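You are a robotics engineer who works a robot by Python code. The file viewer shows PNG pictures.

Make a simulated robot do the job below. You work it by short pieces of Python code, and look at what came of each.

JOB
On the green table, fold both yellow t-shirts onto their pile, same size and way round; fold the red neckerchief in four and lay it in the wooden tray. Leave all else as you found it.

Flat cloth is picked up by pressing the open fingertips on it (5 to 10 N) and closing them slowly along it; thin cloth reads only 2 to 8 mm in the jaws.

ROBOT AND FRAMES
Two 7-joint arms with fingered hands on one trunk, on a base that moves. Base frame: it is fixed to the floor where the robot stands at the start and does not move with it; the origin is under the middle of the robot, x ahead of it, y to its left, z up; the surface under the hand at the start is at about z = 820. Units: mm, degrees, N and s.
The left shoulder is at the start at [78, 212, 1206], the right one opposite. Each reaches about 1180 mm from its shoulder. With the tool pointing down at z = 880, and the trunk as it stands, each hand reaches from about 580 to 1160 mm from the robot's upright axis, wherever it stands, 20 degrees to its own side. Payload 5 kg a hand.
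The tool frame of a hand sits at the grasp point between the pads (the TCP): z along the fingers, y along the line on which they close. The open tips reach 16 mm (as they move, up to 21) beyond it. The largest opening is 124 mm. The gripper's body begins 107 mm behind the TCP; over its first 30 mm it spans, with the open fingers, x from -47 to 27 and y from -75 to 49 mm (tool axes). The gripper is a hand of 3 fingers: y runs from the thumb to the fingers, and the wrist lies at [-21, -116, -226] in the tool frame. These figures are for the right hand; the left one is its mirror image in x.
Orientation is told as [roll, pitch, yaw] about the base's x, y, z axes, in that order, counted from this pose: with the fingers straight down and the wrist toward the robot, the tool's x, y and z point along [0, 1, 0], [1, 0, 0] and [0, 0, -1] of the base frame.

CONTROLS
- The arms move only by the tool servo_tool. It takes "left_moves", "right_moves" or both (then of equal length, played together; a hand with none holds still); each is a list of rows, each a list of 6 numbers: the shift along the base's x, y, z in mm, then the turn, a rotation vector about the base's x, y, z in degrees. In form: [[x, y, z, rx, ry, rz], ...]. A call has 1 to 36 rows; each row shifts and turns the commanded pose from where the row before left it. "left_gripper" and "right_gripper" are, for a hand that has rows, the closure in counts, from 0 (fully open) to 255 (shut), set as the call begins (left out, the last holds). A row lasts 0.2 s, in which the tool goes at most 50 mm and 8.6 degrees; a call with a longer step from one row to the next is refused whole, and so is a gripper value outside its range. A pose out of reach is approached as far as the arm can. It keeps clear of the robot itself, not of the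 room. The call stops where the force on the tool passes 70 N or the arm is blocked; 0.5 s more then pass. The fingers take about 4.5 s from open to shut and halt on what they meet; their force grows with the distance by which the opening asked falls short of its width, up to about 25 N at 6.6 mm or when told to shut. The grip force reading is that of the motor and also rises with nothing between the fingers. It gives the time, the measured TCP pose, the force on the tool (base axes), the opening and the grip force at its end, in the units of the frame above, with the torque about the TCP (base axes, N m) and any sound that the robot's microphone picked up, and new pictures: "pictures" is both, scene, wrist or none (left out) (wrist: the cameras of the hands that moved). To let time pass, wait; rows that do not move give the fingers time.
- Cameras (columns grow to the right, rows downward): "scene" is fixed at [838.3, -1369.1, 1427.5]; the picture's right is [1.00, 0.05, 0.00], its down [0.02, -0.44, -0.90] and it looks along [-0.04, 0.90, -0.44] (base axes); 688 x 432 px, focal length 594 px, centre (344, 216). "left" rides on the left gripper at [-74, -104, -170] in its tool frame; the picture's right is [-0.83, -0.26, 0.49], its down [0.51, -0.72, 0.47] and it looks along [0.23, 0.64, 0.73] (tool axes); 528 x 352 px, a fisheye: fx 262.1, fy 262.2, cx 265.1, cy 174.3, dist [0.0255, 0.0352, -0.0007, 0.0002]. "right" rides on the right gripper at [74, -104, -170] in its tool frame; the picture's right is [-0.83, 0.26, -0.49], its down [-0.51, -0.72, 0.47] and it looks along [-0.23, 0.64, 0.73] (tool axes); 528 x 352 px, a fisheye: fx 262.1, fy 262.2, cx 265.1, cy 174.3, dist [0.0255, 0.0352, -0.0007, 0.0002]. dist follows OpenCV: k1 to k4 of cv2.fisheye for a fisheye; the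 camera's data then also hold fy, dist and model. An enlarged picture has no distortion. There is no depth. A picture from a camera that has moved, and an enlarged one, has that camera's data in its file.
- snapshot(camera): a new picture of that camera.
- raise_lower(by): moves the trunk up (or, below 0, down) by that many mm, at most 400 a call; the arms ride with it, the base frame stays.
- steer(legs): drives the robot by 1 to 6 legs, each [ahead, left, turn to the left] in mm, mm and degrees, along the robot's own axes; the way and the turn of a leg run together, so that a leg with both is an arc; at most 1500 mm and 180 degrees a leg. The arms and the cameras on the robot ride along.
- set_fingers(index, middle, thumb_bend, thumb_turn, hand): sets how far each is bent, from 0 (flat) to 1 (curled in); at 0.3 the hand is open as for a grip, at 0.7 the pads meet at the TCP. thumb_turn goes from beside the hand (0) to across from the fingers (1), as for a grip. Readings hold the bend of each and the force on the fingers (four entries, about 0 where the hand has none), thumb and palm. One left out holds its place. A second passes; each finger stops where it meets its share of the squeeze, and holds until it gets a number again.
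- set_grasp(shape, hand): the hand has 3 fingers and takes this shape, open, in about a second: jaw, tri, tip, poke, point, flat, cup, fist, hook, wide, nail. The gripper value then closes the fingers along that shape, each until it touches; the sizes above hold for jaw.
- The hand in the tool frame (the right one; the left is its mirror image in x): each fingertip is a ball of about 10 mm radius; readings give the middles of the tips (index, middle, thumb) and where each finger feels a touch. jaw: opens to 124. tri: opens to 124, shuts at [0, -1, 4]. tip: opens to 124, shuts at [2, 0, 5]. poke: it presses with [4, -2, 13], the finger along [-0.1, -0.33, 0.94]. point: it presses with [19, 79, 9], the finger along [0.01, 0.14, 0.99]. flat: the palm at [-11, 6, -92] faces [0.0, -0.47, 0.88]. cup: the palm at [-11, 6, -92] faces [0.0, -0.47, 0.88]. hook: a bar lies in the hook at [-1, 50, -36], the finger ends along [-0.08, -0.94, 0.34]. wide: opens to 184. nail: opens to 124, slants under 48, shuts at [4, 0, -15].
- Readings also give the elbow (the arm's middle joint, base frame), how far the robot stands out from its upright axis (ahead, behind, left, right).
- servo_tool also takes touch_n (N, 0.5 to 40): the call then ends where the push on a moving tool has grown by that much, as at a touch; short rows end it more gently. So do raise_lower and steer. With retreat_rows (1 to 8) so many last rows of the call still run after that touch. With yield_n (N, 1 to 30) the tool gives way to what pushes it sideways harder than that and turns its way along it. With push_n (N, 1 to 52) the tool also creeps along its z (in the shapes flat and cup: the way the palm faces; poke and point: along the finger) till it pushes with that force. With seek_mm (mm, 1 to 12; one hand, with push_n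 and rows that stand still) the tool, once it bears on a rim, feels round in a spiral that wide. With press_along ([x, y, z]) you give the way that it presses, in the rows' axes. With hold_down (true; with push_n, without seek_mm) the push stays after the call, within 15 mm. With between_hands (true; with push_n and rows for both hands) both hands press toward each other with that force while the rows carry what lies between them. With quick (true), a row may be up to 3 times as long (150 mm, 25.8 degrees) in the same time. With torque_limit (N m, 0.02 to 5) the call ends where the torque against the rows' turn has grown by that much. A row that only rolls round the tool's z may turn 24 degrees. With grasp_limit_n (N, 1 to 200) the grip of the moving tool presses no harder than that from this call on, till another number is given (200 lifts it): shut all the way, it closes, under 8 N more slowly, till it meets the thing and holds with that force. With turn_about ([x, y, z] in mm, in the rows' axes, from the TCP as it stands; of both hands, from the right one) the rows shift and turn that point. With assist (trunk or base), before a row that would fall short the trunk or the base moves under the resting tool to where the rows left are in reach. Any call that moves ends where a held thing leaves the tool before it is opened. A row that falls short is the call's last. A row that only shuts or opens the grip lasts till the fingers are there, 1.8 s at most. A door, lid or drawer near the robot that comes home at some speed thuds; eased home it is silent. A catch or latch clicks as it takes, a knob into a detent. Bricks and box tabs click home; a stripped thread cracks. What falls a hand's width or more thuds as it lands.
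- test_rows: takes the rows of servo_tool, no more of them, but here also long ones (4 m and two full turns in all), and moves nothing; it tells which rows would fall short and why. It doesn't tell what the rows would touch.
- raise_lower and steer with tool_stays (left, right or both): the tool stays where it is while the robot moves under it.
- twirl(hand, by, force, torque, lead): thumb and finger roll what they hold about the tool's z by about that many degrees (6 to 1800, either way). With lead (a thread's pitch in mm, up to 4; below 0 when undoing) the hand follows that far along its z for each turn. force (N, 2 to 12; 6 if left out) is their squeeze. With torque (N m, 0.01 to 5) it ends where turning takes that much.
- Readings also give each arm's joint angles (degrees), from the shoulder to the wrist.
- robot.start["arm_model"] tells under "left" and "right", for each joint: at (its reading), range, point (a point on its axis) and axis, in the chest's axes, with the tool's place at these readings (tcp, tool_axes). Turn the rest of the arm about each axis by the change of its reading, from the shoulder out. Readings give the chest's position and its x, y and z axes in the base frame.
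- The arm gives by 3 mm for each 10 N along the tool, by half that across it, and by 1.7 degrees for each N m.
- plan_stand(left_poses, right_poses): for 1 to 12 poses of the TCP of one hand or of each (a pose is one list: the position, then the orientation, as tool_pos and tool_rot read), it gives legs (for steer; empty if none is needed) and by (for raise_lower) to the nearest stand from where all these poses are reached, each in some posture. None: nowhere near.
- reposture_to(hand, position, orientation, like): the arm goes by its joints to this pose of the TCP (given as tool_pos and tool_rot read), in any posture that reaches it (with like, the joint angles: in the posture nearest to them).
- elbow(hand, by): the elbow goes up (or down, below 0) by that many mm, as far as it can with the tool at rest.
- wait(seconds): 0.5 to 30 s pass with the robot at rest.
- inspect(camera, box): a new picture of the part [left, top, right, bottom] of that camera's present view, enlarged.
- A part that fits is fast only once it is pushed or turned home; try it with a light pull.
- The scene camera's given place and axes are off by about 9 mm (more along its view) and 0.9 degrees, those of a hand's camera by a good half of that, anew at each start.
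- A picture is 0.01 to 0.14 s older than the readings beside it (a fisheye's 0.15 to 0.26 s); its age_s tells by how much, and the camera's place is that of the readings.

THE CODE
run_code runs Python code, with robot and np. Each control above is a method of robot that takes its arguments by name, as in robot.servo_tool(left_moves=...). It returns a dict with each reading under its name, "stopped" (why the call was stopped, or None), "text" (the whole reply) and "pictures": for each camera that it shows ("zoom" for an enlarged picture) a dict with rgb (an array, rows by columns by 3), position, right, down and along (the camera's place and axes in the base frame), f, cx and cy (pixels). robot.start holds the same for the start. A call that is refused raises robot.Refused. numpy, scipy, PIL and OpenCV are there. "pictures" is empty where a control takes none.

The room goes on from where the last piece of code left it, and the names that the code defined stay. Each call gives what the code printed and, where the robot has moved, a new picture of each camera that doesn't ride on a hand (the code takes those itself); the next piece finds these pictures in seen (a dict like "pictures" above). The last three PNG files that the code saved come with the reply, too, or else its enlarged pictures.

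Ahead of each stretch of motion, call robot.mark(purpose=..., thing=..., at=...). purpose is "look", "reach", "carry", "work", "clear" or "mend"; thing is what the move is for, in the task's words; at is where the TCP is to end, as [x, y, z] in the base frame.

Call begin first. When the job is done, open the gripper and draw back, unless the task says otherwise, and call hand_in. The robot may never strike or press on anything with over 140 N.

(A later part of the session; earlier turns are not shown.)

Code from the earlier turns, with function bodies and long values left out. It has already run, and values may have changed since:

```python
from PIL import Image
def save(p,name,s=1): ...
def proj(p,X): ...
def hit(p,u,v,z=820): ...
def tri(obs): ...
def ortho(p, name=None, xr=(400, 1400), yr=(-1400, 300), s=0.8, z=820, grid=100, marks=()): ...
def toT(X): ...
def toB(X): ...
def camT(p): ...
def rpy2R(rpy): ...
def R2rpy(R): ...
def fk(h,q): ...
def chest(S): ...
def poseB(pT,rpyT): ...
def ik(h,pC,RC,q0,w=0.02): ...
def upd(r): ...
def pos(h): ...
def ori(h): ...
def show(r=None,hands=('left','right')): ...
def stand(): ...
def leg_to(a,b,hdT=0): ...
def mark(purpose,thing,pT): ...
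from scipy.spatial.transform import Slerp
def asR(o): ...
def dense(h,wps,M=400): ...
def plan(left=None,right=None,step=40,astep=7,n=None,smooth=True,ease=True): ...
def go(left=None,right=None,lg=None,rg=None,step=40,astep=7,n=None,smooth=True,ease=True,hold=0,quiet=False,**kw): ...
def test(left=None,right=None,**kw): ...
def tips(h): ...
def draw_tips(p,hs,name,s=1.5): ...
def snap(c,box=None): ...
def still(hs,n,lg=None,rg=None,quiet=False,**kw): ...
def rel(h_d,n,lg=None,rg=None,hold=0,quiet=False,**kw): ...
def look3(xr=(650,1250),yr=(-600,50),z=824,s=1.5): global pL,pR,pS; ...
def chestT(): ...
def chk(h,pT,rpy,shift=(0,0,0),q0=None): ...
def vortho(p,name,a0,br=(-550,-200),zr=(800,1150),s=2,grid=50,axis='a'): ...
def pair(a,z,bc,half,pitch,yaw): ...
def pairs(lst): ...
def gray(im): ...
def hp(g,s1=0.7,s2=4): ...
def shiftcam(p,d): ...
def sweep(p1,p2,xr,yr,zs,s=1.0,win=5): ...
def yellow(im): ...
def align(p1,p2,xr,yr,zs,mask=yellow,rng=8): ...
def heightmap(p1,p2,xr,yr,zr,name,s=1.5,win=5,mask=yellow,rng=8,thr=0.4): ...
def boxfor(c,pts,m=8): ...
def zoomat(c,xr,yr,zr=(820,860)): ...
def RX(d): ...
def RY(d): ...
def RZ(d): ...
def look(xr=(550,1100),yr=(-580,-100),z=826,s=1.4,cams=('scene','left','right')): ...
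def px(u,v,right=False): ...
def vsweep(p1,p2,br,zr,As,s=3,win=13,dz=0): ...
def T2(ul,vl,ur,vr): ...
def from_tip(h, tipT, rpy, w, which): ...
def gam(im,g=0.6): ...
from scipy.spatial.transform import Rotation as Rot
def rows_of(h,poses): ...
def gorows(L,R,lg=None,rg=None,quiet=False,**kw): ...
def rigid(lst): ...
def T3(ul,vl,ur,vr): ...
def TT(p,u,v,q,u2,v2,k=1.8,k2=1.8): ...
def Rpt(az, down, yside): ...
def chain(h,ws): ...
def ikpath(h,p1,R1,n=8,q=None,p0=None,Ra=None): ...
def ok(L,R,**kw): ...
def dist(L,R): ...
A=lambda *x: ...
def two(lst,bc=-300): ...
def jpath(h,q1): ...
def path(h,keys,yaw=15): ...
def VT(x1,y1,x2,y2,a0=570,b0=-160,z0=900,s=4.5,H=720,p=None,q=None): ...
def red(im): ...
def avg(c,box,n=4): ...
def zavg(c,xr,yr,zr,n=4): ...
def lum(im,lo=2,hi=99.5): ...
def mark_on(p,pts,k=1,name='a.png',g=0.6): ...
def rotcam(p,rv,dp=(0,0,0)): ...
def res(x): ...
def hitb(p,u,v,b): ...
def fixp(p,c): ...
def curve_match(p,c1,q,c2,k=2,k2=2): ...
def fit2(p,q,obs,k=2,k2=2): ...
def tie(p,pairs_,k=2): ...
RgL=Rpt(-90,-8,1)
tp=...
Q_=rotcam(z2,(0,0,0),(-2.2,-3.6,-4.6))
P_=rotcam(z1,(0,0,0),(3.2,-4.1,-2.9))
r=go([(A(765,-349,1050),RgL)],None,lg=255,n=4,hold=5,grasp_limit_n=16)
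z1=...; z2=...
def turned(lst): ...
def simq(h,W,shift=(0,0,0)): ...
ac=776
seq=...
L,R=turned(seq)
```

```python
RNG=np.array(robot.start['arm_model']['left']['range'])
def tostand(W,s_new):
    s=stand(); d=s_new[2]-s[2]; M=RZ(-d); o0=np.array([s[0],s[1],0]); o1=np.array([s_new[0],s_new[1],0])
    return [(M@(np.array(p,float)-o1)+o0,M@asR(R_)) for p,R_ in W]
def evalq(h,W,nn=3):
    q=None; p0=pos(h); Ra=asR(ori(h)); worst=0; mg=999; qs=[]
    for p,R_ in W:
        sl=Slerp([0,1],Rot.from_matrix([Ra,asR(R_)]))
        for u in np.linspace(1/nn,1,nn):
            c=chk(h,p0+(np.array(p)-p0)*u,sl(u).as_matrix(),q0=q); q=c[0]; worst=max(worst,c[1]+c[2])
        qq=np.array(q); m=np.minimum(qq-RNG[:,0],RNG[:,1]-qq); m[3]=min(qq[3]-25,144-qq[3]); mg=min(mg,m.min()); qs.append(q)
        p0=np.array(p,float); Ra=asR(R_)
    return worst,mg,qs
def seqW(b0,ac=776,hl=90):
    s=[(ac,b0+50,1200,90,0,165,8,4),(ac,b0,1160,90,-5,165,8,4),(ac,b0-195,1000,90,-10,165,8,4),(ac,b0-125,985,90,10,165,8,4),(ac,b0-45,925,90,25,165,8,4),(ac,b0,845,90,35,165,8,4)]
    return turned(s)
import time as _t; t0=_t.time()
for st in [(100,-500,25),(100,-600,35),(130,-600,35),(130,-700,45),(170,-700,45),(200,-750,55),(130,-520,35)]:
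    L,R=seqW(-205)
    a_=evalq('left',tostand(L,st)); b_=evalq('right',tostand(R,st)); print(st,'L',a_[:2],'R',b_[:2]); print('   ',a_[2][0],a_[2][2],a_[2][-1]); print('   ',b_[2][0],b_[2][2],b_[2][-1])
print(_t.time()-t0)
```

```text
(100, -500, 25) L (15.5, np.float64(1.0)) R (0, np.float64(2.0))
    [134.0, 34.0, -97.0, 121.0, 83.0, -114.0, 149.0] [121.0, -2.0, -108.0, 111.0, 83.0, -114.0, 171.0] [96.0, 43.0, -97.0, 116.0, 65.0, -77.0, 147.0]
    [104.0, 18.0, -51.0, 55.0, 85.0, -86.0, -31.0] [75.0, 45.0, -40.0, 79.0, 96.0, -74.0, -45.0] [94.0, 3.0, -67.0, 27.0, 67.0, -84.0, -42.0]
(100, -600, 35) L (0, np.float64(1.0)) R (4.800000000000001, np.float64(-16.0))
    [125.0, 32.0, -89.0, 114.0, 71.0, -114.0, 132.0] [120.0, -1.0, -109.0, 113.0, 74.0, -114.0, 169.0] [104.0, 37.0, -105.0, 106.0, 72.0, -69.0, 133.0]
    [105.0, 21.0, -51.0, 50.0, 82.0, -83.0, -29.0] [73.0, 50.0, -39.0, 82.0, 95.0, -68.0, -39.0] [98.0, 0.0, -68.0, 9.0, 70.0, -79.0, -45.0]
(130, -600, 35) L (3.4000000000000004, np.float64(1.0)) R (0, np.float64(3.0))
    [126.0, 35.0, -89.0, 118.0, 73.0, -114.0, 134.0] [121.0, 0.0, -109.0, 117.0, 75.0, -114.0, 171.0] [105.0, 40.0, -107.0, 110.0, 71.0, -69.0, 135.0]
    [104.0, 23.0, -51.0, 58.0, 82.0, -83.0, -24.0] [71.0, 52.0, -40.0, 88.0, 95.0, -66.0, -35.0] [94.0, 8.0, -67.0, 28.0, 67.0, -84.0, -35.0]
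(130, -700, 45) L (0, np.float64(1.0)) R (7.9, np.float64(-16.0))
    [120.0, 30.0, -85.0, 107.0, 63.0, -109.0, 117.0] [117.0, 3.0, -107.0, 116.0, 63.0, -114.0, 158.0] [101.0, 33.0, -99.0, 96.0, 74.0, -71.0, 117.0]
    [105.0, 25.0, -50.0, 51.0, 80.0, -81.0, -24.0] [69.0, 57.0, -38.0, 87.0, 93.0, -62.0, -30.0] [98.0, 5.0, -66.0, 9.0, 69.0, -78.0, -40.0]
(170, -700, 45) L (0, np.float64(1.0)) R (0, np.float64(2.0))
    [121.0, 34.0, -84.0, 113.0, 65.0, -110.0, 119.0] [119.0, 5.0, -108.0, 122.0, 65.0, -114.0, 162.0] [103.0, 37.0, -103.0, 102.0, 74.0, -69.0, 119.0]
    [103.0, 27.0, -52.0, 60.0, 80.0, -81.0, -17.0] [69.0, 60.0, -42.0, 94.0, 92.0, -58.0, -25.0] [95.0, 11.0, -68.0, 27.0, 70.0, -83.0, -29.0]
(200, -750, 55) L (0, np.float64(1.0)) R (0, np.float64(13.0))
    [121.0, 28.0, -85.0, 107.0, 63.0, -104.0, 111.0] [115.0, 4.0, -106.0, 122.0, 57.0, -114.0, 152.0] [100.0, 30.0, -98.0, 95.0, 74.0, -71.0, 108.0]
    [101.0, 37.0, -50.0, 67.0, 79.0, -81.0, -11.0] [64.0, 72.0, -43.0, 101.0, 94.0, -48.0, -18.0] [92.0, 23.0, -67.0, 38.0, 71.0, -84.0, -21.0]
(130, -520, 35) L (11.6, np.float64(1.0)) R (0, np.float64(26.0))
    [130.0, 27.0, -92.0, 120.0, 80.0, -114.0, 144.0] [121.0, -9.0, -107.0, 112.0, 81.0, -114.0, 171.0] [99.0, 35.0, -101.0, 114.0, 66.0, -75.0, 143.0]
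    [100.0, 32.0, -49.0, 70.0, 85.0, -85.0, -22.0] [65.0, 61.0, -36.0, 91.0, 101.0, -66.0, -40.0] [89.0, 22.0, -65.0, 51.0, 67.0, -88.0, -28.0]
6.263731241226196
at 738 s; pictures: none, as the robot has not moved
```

```python
def turned2(lst):
    # (ac,bc,z,heading,half,rpyL,rpyR)
    L=[];R=[]
    for ac,bc,z,hd,hf,rl,rr in lst:
        u=RZ(hd)@np.array([0,hf,0.]); c=np.array([ac,bc,z],float)
        L.append((c+u,rpy2R(rl))); R.append((c-u,rpy2R(rr)))
    return L,R
def seqW(b0,ac=776,yl=72,rl=-12):
    return turned2([(ac,b0+50,1200,90,165,[rl,5,yl],[4,0,90]),(ac,b0,1160,90,165,[rl,5,yl],[4,0,90]),(ac,b0-195,1000,90,165,[rl,8,yl],[4,0,90]),(ac,b0-125,985,90,165,[rl,15,yl],[4,12,90]),(ac,b0-45,925,90,165,[rl,25,yl+5],[4,22,90]),(ac,b0,845,90,165,[rl,35,yl+10],[4,30,90])])
for st in [(130,-520,35),(130,-540,30),(140,-560,35),(150,-600,40),(130,-480,20),(140,-440,15)]:
  for b0 in (-205,):
    L,R=seqW(b0)
    a_=evalq('left',tostand(L,st)); b_=evalq('right',tostand(R,st)); print(st,'L',a_[:2],'R',b_[:2]); print('   ',a_[2][0],a_[2][2],a_[2][-1]); print('   ',b_[2][0],b_[2][2],b_[2][-1])
```

```text
(130, -520, 35) L (0, np.float64(5.0)) R (0, np.float64(30.0))
    [122.0, 35.0, -82.0, 125.0, 72.0, -107.0, 126.0] [107.0, 6.0, -95.0, 124.0, 61.0, -110.0, 157.0] [92.0, 37.0, -94.0, 115.0, 61.0, -77.0, 135.0]
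    [100.0, 32.0, -49.0, 70.0, 85.0, -85.0, -22.0] [73.0, 59.0, -42.0, 90.0, 94.0, -73.0, -34.0] [87.0, 25.0, -64.0, 55.0, 70.0, -84.0, -28.0]
(130, -540, 30) L (0, np.float64(4.0)) R (0, np.float64(19.0))
    [121.0, 43.0, -82.0, 127.0, 71.0, -107.0, 125.0] [106.0, 14.0, -94.0, 127.0, 60.0, -111.0, 157.0] [92.0, 45.0, -93.0, 117.0, 61.0, -76.0, 135.0]
    [103.0, 23.0, -51.0, 62.0, 84.0, -84.0, -24.0] [77.0, 49.0, -45.0, 86.0, 90.0, -76.0, -34.0] [91.0, 14.0, -67.0, 44.0, 70.0, -83.0, -32.0]
(140, -560, 35) L (0, np.float64(6.0)) R (0, np.float64(25.0))
    [122.0, 40.0, -83.0, 125.0, 71.0, -105.0, 122.0] [107.0, 12.0, -95.0, 127.0, 59.0, -109.0, 154.0] [92.0, 41.0, -93.0, 115.0, 62.0, -75.0, 131.0]
    [101.0, 28.0, -50.0, 67.0, 83.0, -84.0, -21.0] [74.0, 55.0, -44.0, 90.0, 91.0, -73.0, -31.0] [89.0, 20.0, -65.0, 50.0, 69.0, -84.0, -28.0]
(150, -600, 40) L (0, np.float64(8.0)) R (0, np.float64(25.0))
    [121.0, 38.0, -82.0, 122.0, 69.0, -101.0, 116.0] [107.0, 13.0, -95.0, 127.0, 57.0, -107.0, 148.0] [92.0, 39.0, -92.0, 111.0, 64.0, -75.0, 124.0]
    [101.0, 31.0, -50.0, 68.0, 83.0, -83.0, -18.0] [73.0, 60.0, -44.0, 93.0, 91.0, -70.0, -27.0] [89.0, 23.0, -65.0, 50.0, 70.0, -83.0, -25.0]
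(130, -480, 20) L (0, np.float64(1.0)) R (0, np.float64(18.0))
    [123.0, 47.0, -81.0, 134.0, 76.0, -113.0, 136.0] [107.0, 15.0, -95.0, 129.0, 65.0, -114.0, 168.0] [92.0, 51.0, -96.0, 124.0, 58.0, -75.0, 147.0]
    [104.0, 15.0, -52.0, 60.0, 86.0, -85.0, -28.0] [81.0, 41.0, -49.0, 82.0, 90.0, -79.0, -39.0] [91.0, 7.0, -69.0, 43.0, 70.0, -83.0, -36.0]
(140, -440, 15) L (6.6, np.float64(1.0)) R (0, np.float64(22.0))
    [127.0, 49.0, -85.0, 138.0, 81.0, -114.0, 145.0] [107.0, 15.0, -95.0, 130.0, 68.0, -114.0, 171.0] [90.0, 53.0, -96.0, 129.0, 56.0, -78.0, 154.0]
    [103.0, 13.0, -53.0, 63.0, 87.0, -86.0, -29.0] [82.0, 38.0, -49.0, 82.0, 90.0, -81.0, -41.0] [90.0, 6.0, -70.0, 47.0, 69.0, -84.0, -35.0]
at 738 s; pictures: none, as the robot has not moved
```

```python
mark('carry','red neckerchief',[776,-155,1200])
r=upd(robot.steer(legs=[leg_to(140,-560,35)])); show(); print(stand())
L,R=turned2([(715,-135,1215,62,160,[-10,-3,54],[6,-5,62]),(776,-150,1200,90,164,[-12,5,72],[4,0,90])])
L2,R2=seqW(-205)
print(ok(L+L2[1:],R+R2[1:]))
if ok(L,R):
    go(L,R,step=18,astep=4.5,hold=5)
    ps=snap('scene',(80,30,400,330)); z2=snap('right'); z1=snap('left')
    mark_on(ps,[],2,'a.png',0.8)
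    Image.fromarray(gam(np.hstack([z1['rgb'],z2['rgb']]),0.7)).resize((1900,633),Image.BICUBIC).save('b.png')
```

```text
t 741.3 stopped: None
  left [ 561.2    9.2 1229.7] [ -8.1 -10.   35.5] F [-0.1 -0.8 -0.5] w 0.0 gf 16.6 ff [0.1, 0.1, 0.0, 0.1, 0.1, 0.0] q [119.  66. -80. 126.  64. -73.  66.] el [   4.  124. 1330.]
  right [ 735.1 -235.7 1230.1] [  8.  -10.1  35.3] F [ 0.4  0.1 -0.2] w 0.0 gf 15.7 ff [0.0, 0.0, 0.1, 0.0, 0.0, 0.0] q [ 98.  43. -55. 125.  52. -95.  70.] el [ 781. -737. 1227.]
[ 137.05935175 -556.26147997   35.5       ]
True
t 746.2 stopped: None
  left [ 611.8 -150.7 1200. ] [-11.8   5.   71.8] F [-0.2 -0.9 -0.5] w 0.0 gf 15.7 ff [0.0, 0.0, 0.1, 0.0, 0.0, 0.1] q [ 124.   40.  -85.  125.   72. -102.  122.] el [ 212.   97. 1379.]
  right [ 939.1 -150.  1200.3] [ 4.  -0.4 89.9] F [ 0.1  0.3 -0.3] w 0.0 gf 15.6 ff [0.0, 0.0, 0.0, 0.1, 0.1, 0.0] q [102.  30. -53.  68.  86. -82. -20.] el [ 779. -622. 1244.]
at 747 s; pictures: scene, a.png, b.png
```

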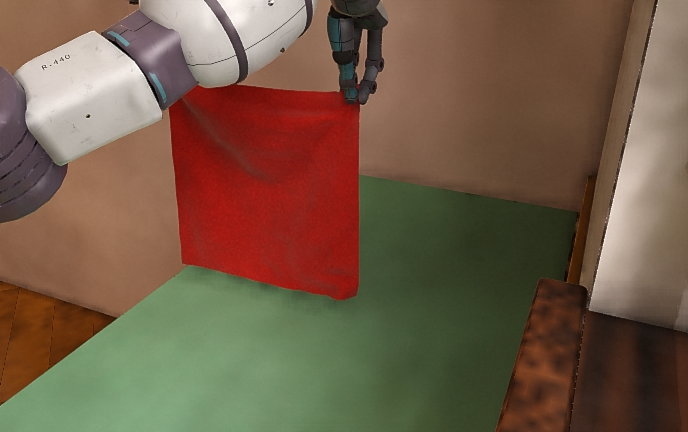

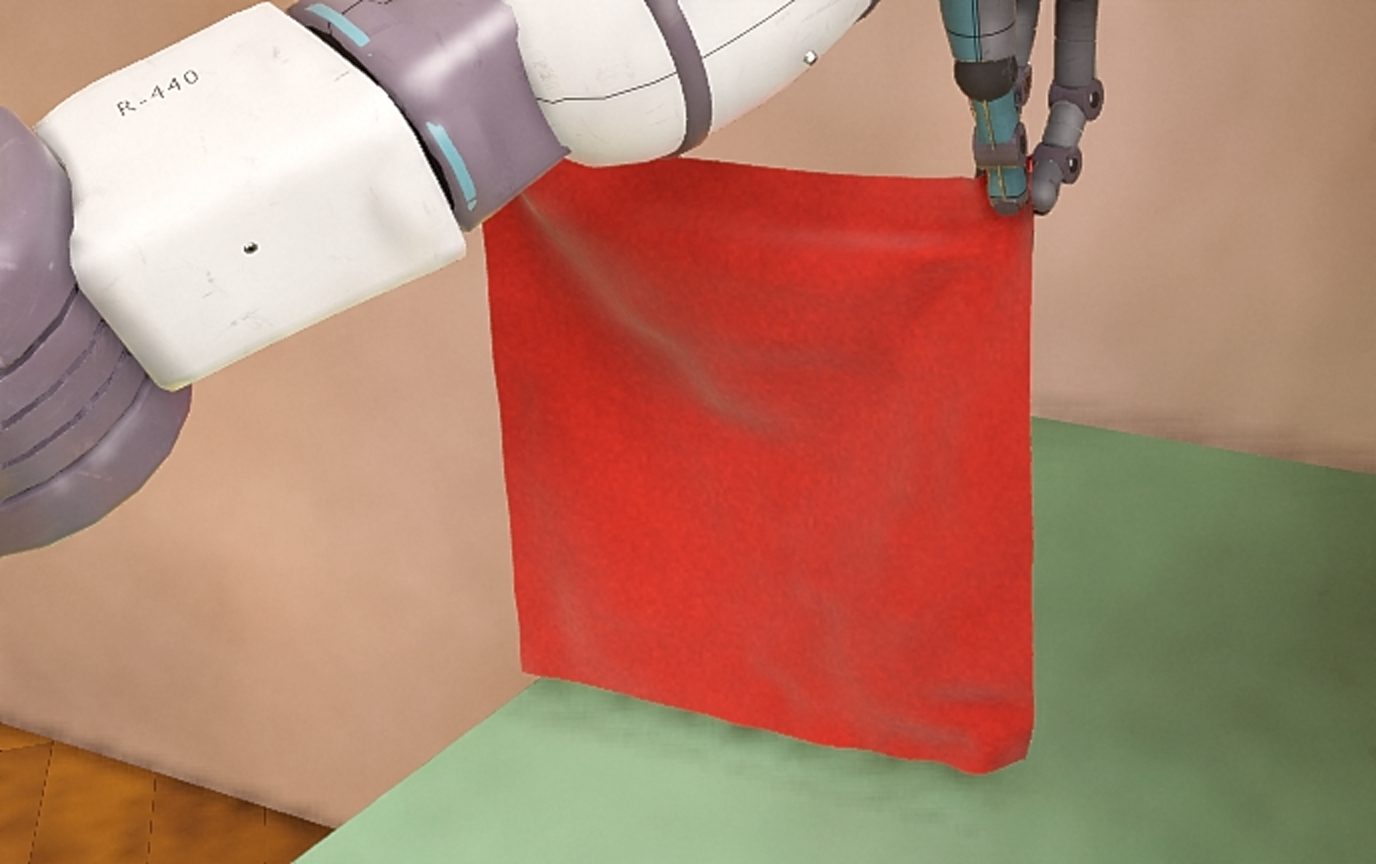

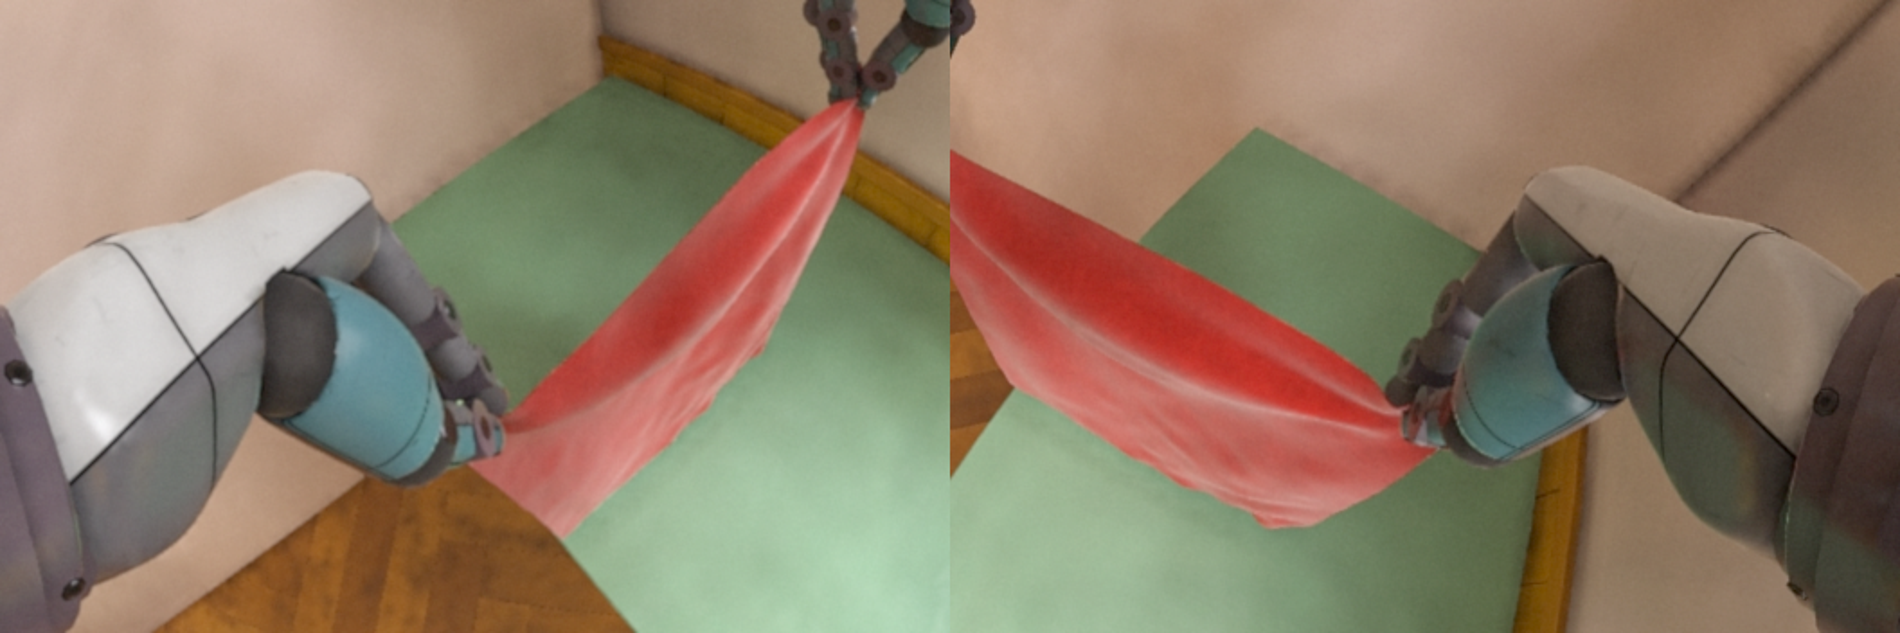

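```python
tp=list(tips('right')); print(np.round(tp))
P_=tie(ps,[(tp[2],(1007,200))])
for uv in [(522,671),(700,713),(850,748),(980,773),(1027,757),(1032,450),(1033,215),(975,178),(850,174),(700,158),(484,230),(503,450)]: print(uv,hitb(P_,uv[0]/2,uv[1]/2,-150).round())
print('nearcorner',*TT(P_,522,671,z1,565,537,2,1.8),*TT(P_,522,671,z2,1013-950,387,2,1.8))
print('far',*TT(P_,980,773,z2,1305-950,527,2,1.8),*TT(P_,1027,757,z2,1255-950,520,2,1.8))
```

```text
[[ 930. -151. 1197.]
 [ 956. -148. 1193.]
 [ 941. -158. 1198.]]
tie [-2.1  0.3  4. ]
(522, 671) [ 568. -150.  819.]
(700, 713) [ 716. -150.  823.]
(850, 748) [ 830. -150.  826.]
(980, 773) [ 921. -150.  833.]
(1027, 757) [ 953. -150.  853.]
(1032, 450) [ 954. -150. 1056.]
(1033, 215) [ 953. -150. 1189.]
(975, 178) [ 919. -150. 1205.]
(850, 174) [ 845. -150. 1199.]
(700, 158) [ 749. -150. 1198.]
(484, 230) [ 587. -150. 1137.]
(503, 450) [ 578. -150.  989.]
nearcorner [ 590. -173.  837.] [0.7, 0.7] [ 594. -172.  836.] [4.4, 4.4]
far [ 947. -163.  855.] [18.6, 18.6] [ 931. -156.  847.] [22.6, 22.6]
at 747 s; pictures: none, as the robot has not moved
```

```python
ac=783; rl=-12; yl=72
L,R=turned2([(ac-2,-178,1184,90,165,[rl,5,yl],[4,0,90]),(ac,-243,1160,90,165,[rl,6,yl],[4,0,90]),(ac,-285,1139,90,165,[rl,7,yl],[4,2,90]),(ac,-338,1100,90,165,[rl,8,yl],[4,3,90]),(ac,-378,1050,90,165,[rl,9,yl],[4,4,90]),(ac,-398,1005,90,165,[rl,10,yl],[4,6,90])])
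if ok(L,R):
    mark('work','red neckerchief',R[-1][0])
    go(L,R,step=15,hold=1)
    ps=zoomat('scene',(570,980),(-440,-140),(820,900)); z2=snap('right'); z1=snap('left')
    Image.fromarray(gam(ortho(ps,None,(560,1000),(-460,-120),2,822,20),0.8)).save('a.png')
    Image.fromarray(gam(np.hstack([z1['rgb'],z2['rgb']]),0.7)).resize((1900,633),Image.BICUBIC).save('b.png')
```

```text
t 752.7 stopped: None
  left [ 618.8 -397.8 1005.7] [-12.1  10.   72.5] F [-0.1 -1.  -0.2] w 0.0 gf 16.1 ff [0.0, 0.0, 0.0, 0.1, 0.0, 0.1] q [ 116.   11. -101.  126.   66.  -99.  158.] el [ 418.  -31. 1324.]
  right [ 948.9 -398.6 1005.7] [ 3.9  6.2 90.2] F [ 0.   0.2 -0.2] w 0.0 gf 16.1 ff [0.1, 0.1, 0.0, 0.0, 0.1, 0.0] q [ 81.  55. -51.  88.  90. -76. -28.] el [ 743. -851. 1162.]
at 753 s; pictures: scene, a.png, b.png
```

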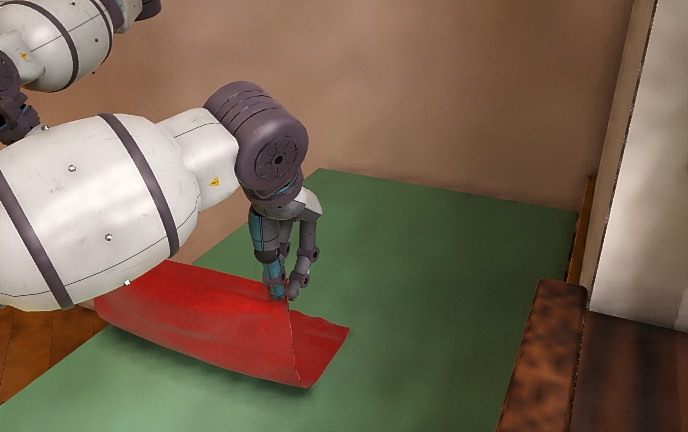

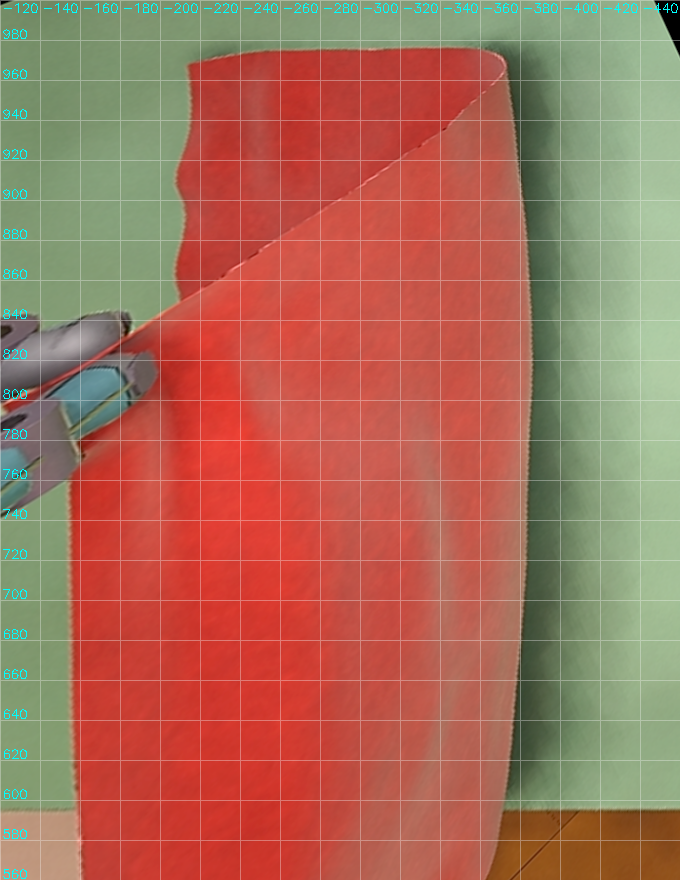

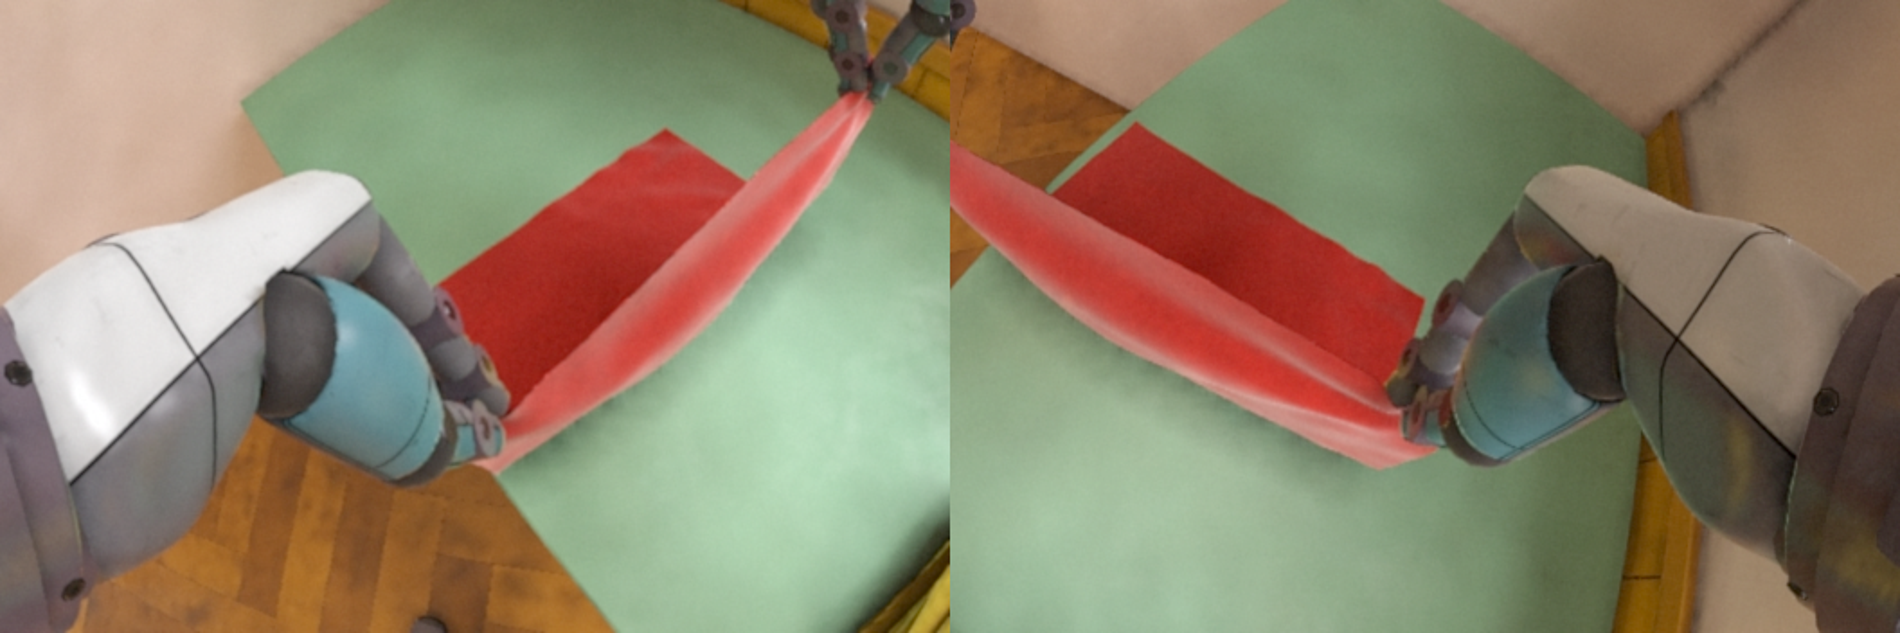

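```python
print('near R',hit(z2,186/1.8,123/1.8,822).round()); print('far R',hit(z2,474/1.8,299/1.8,822).round()); print('far L',hit(z1,665/1.8,129/1.8,822).round())
print('edge L',hit(z1,445/1.8,283/1.8,822).round(),'near side R',hit(z2,108/1.8,194/1.8,822).round(),'table edge R',hit(z2,98/1.8,190/1.8,819).round())
L,R=turned2([(ac,-335,992,90,165,[rl,16,yl],[4,13,90]),(ac,-275,950,90,165,[rl,23,yl+4],[4,20,90]),(ac,-240,900,90,165,[rl,30,yl+8],[4,27,90]),(ac,-226,862,90,165,[rl,35,yl+10],[4,32,90])])
print(ok(L,R))
```

```text
near R [ 614. -196.  822.]
far R [ 967. -215.  822.]
far L [ 964. -220.  822.]
edge L [ 662. -204.  822.] near side R [ 613. -311.  822.] table edge R [ 599. -311.  819.]
True
at 753 s; pictures: scene
```

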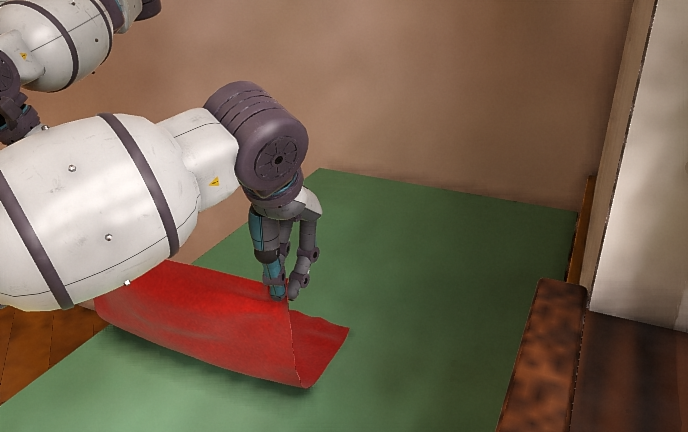

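```python
L,R=turned2([(ac,-335,992,89.5,165,[rl,16,yl],[4,13,90]),(ac+1,-275,950,89,165,[rl,23,yl+4],[4,20,90]),(ac+1,-238,900,88,165.5,[rl,30,yl+8],[4,27,89]),(ac+2,-222,856,87.6,166,[rl,35,yl+10],[4,33,88])])
if ok(L,R):
    mark('work','red neckerchief',R[-1][0])
    go(L,R,step=15,hold=1)
    z1=zoomat('left',(580,720),(-400,-170),(820,860)); z2=zoomat('right',(850,990),(-400,-170),(820,860)); ps=zoomat('scene',(570,980),(-440,-140),(820,900))
    mark_on(ps,[],2,'a.png',0.8)
    Image.fromarray(gam(np.hstack([z1['rgb'],z2['rgb']]),0.7)).resize((1900,950),Image.BICUBIC).save('b.png')
```

```text
t 757.9 stopped: None
  left [ 618.6 -214.9  855. ] [-12.3  35.1  81.5] F [-0.1 -1.  -0.3] w 0.0 gf 16.3 ff [0.0, 0.1, 0.1, 0.0, 0.0, 0.0] q [ 102.   38. -104.  114.   66.  -69.  135.] el [ 224.   93. 1220.]
  right [ 950.4 -228.3  855.3] [ 4.  33.2 87.9] F [ 0.1  0.2 -0.2] w 0.0 gf 16.0 ff [0.1, 0.1, 0.1, 0.0, 0.0, 0.1] q [ 90.  23. -69.  51.  72. -85. -25.] el [ 745. -574. 1142.]
at 758 s; pictures: scene, a.png, b.png
```

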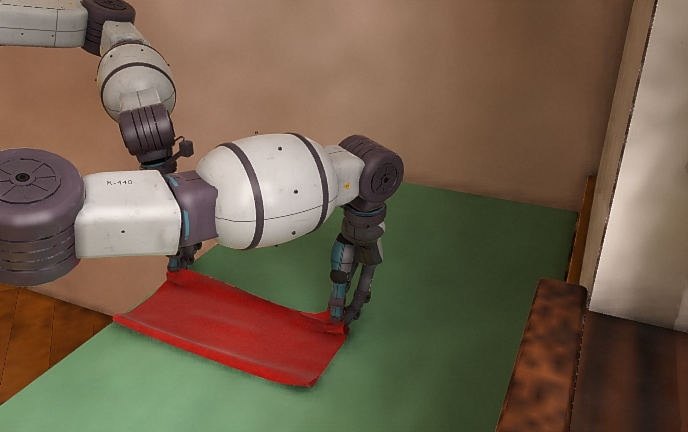

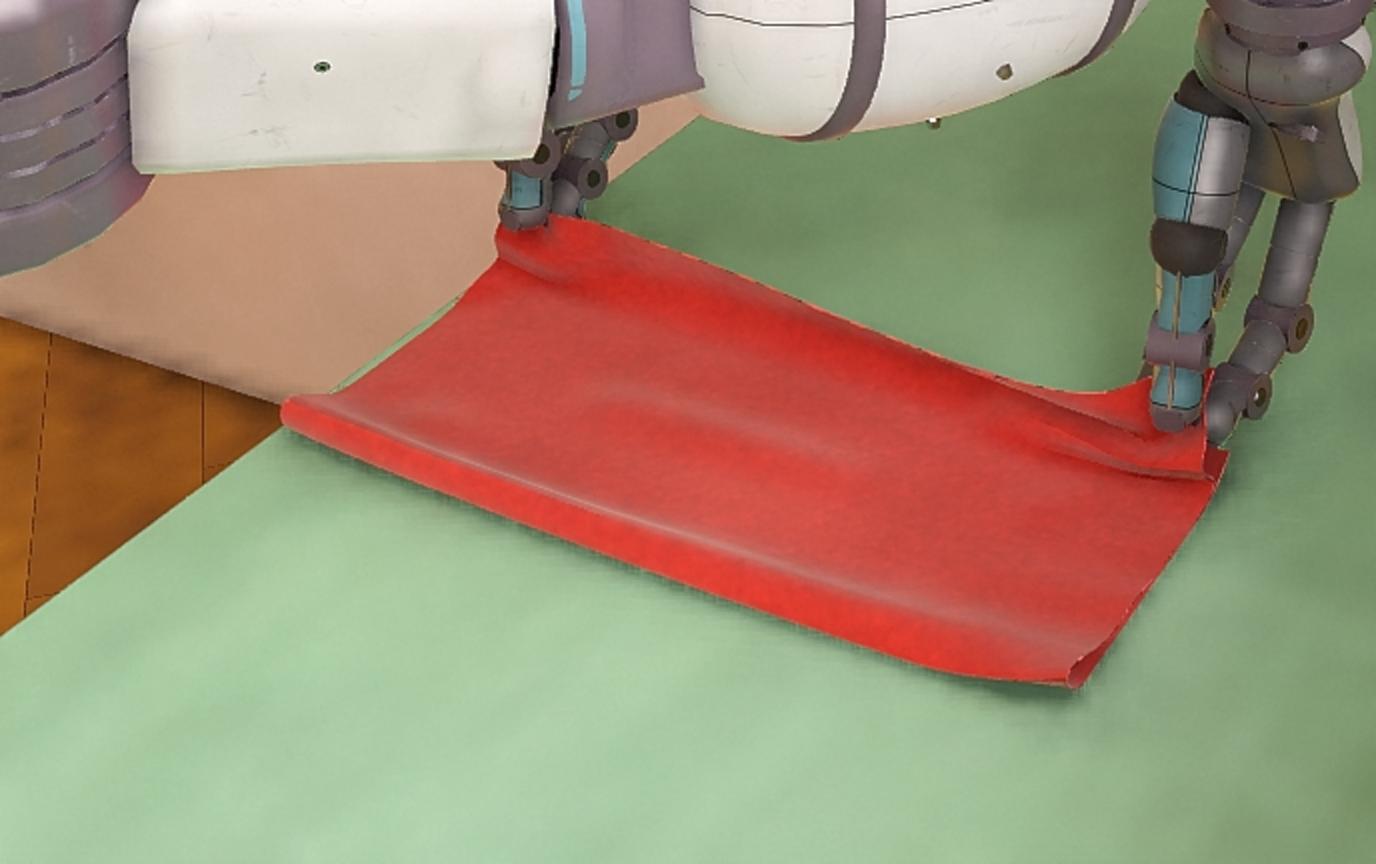

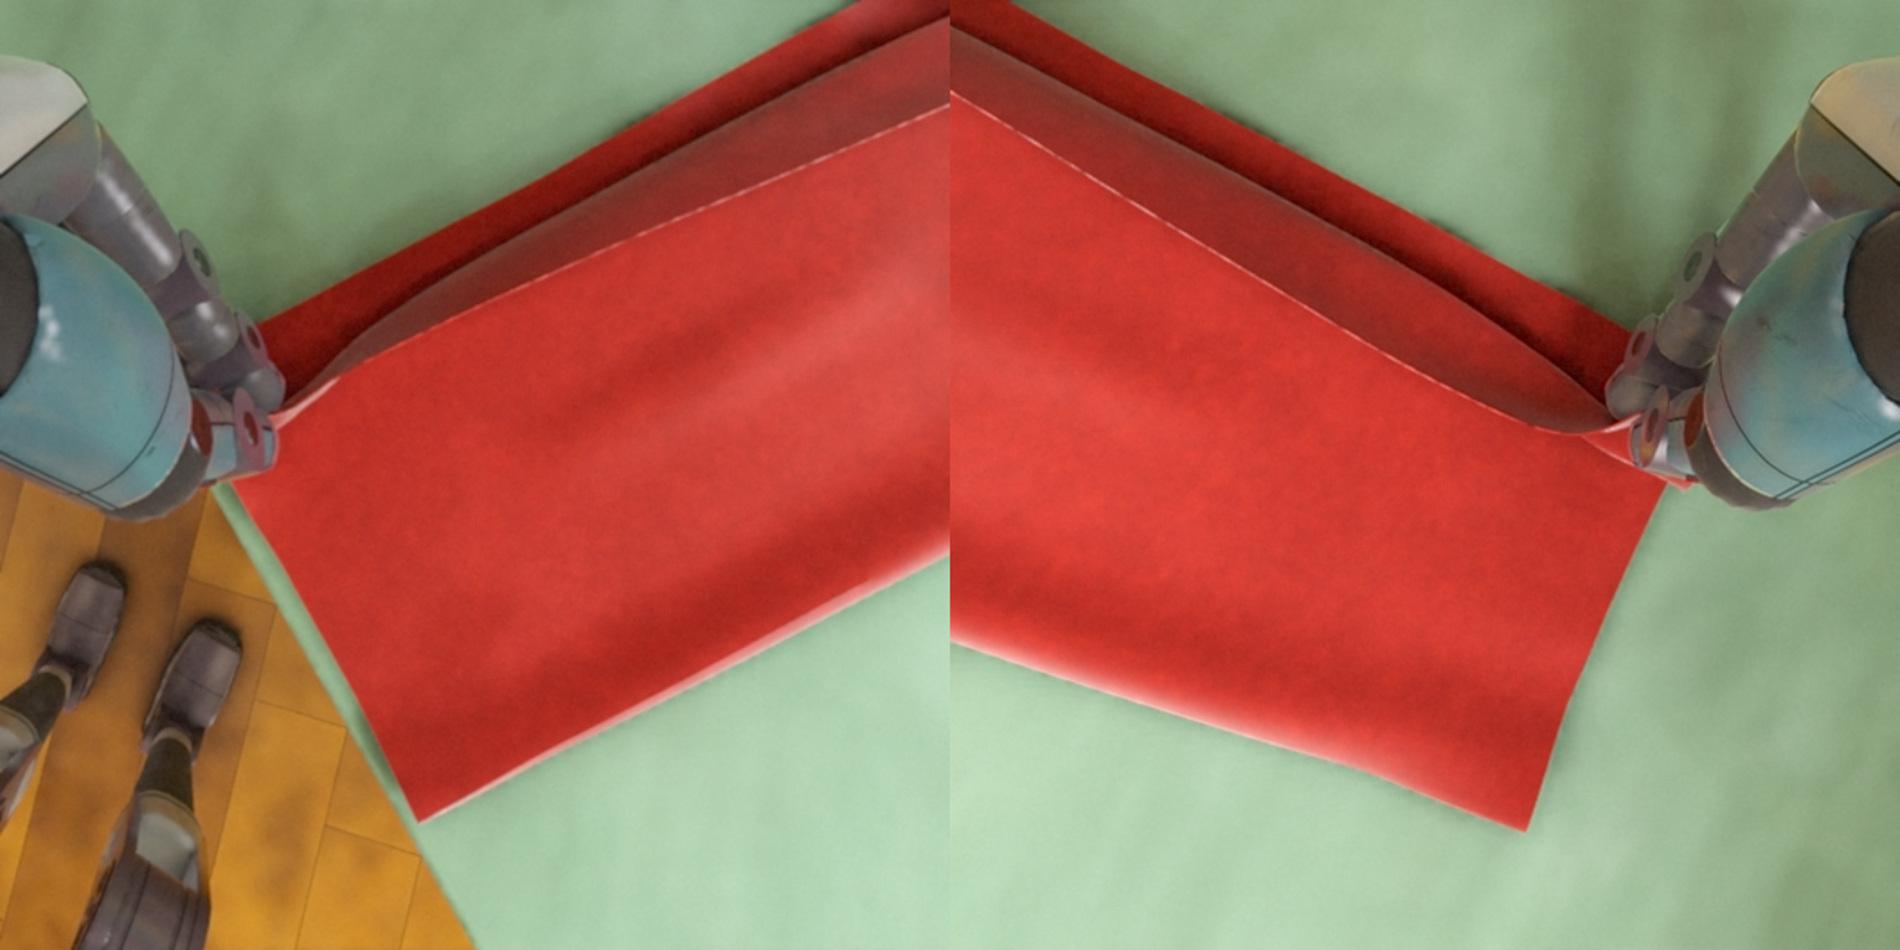

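```python
print(z1['position'],z2['position'])
for nme,p,uvs in (('L',z1,[(700,85),(715,140),(745,185),(420,822),(700,690),(232,482)]),('R',z2,[(300,160),(280,200),(260,250),(577,832),(300,740),(715,488)])):
    for uv in uvs: print(nme,uv,[hit(p,uv[0]/1.8,uv[1]/1.8,z).round()[:2].tolist() for z in (822,835,850)])
zs=snap('scene',(285,290,375,395)); mark_on(zs,[],2,'a.png',0.8)
Image.fromarray(gam(np.hstack([ortho(snap('left'),None,(580,1000),(-420,-160),2,824,20),ortho(snap('right'),None,(580,1000),(-420,-160),2,824,20)]),0.8)).save('b.png')
```

```text
[ 656.05497887 -200.07449263 1064.56204   ] [ 896.63695548 -217.052102   1059.7367    ]
L (700, 85) [[814.0, -208.0], [805.0, -208.0], [796.0, -207.0]]
L (715, 140) [[807.0, -227.0], [799.0, -226.0], [790.0, -224.0]]
L (745, 185) [[807.0, -246.0], [799.0, -243.0], [789.0, -240.0]]
L (420, 822) [[594.0, -375.0], [598.0, -366.0], [601.0, -355.0]]
L (700, 690) [[700.0, -381.0], [697.0, -371.0], [695.0, -360.0]]
L (232, 482) [[598.0, -243.0], [601.0, -240.0], [605.0, -238.0]]
R (300, 160) [[802.0, -212.0], [807.0, -212.0], [813.0, -213.0]]
R (280, 200) [[803.0, -226.0], [808.0, -226.0], [814.0, -225.0]]
R (260, 250) [[805.0, -243.0], [810.0, -242.0], [816.0, -240.0]]
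R (577, 832) [[978.0, -376.0], [974.0, -367.0], [969.0, -357.0]]
R (300, 740) [[884.0, -374.0], [884.0, -366.0], [885.0, -356.0]]
R (715, 488) [[973.0, -254.0], [969.0, -252.0], [964.0, -250.0]]
at 758 s; pictures: a.png, b.png
```

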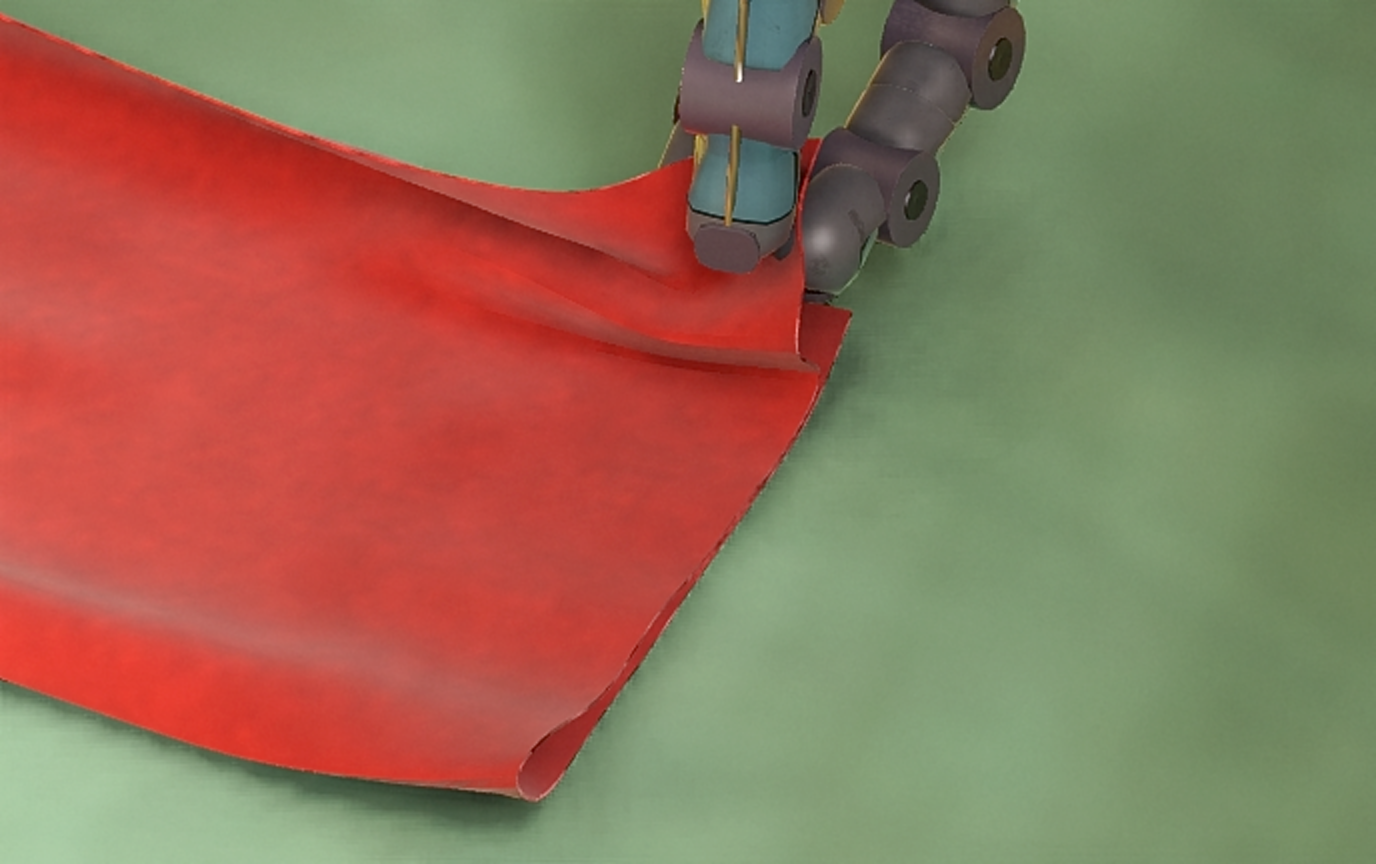

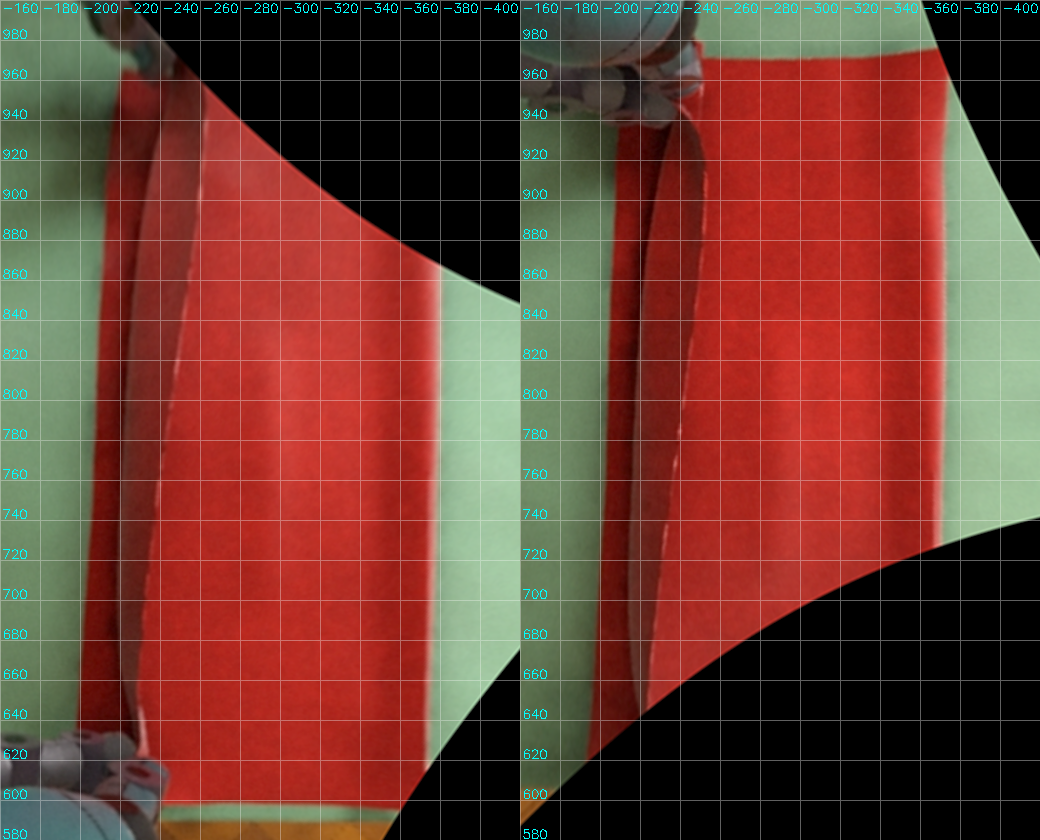

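```python
ac=785
def w_(b,z,p,hd=87.7,a=None,hf=166): return (a or ac,b,z,hd,hf,[rl,p,72+(p-8)*10/27],[4,p-2,88])
L,R=turned2([w_(-262,900,28),w_(-320,962,18),w_(-362,992,12),w_(-380,990,10),w_(-360,971,14),w_(-325,936,20),w_(-290,902,26),w_(-258,871,32),w_(-234,850,36)])
if ok(L,R):
    mark('mend','red neckerchief',R[-1][0])
    go(L,R,step=16,hold=1)
    zs=snap('scene',(285,290,375,395)); mark_on(zs,[],1.5,'a.png',0.8)
    Image.fromarray(gam(np.hstack([ortho(snap('left'),None,(580,1000),(-420,-160),2,824,20),ortho(snap('right'),None,(580,1000),(-420,-160),2,824,20)]),0.8)).save('b.png')
```

```text
t 764.7 stopped: None
  left [ 619.6 -227.6  850.5] [-11.6  35.7  82.6] F [-0.1 -1.3 -0.2] w 0.0 gf 16.1 ff [0.0, 0.0, 0.1, 0.1, 0.1, 0.0] q [ 102.   37. -104.  114.   66.  -69.  137.] el [ 232.   90. 1215.]
  right [ 951.4 -241.6  850.5] [ 3.7 33.9 87.9] F [ 0.4  0.4 -0.4] w 0.0 gf 16.3 ff [0.0, 0.0, 0.0, 0.1, 0.0, 0.0] q [ 90.  24. -70.  53.  72. -85. -25.] el [ 747. -585. 1140.]
at 765 s; pictures: scene, a.png, b.png
```

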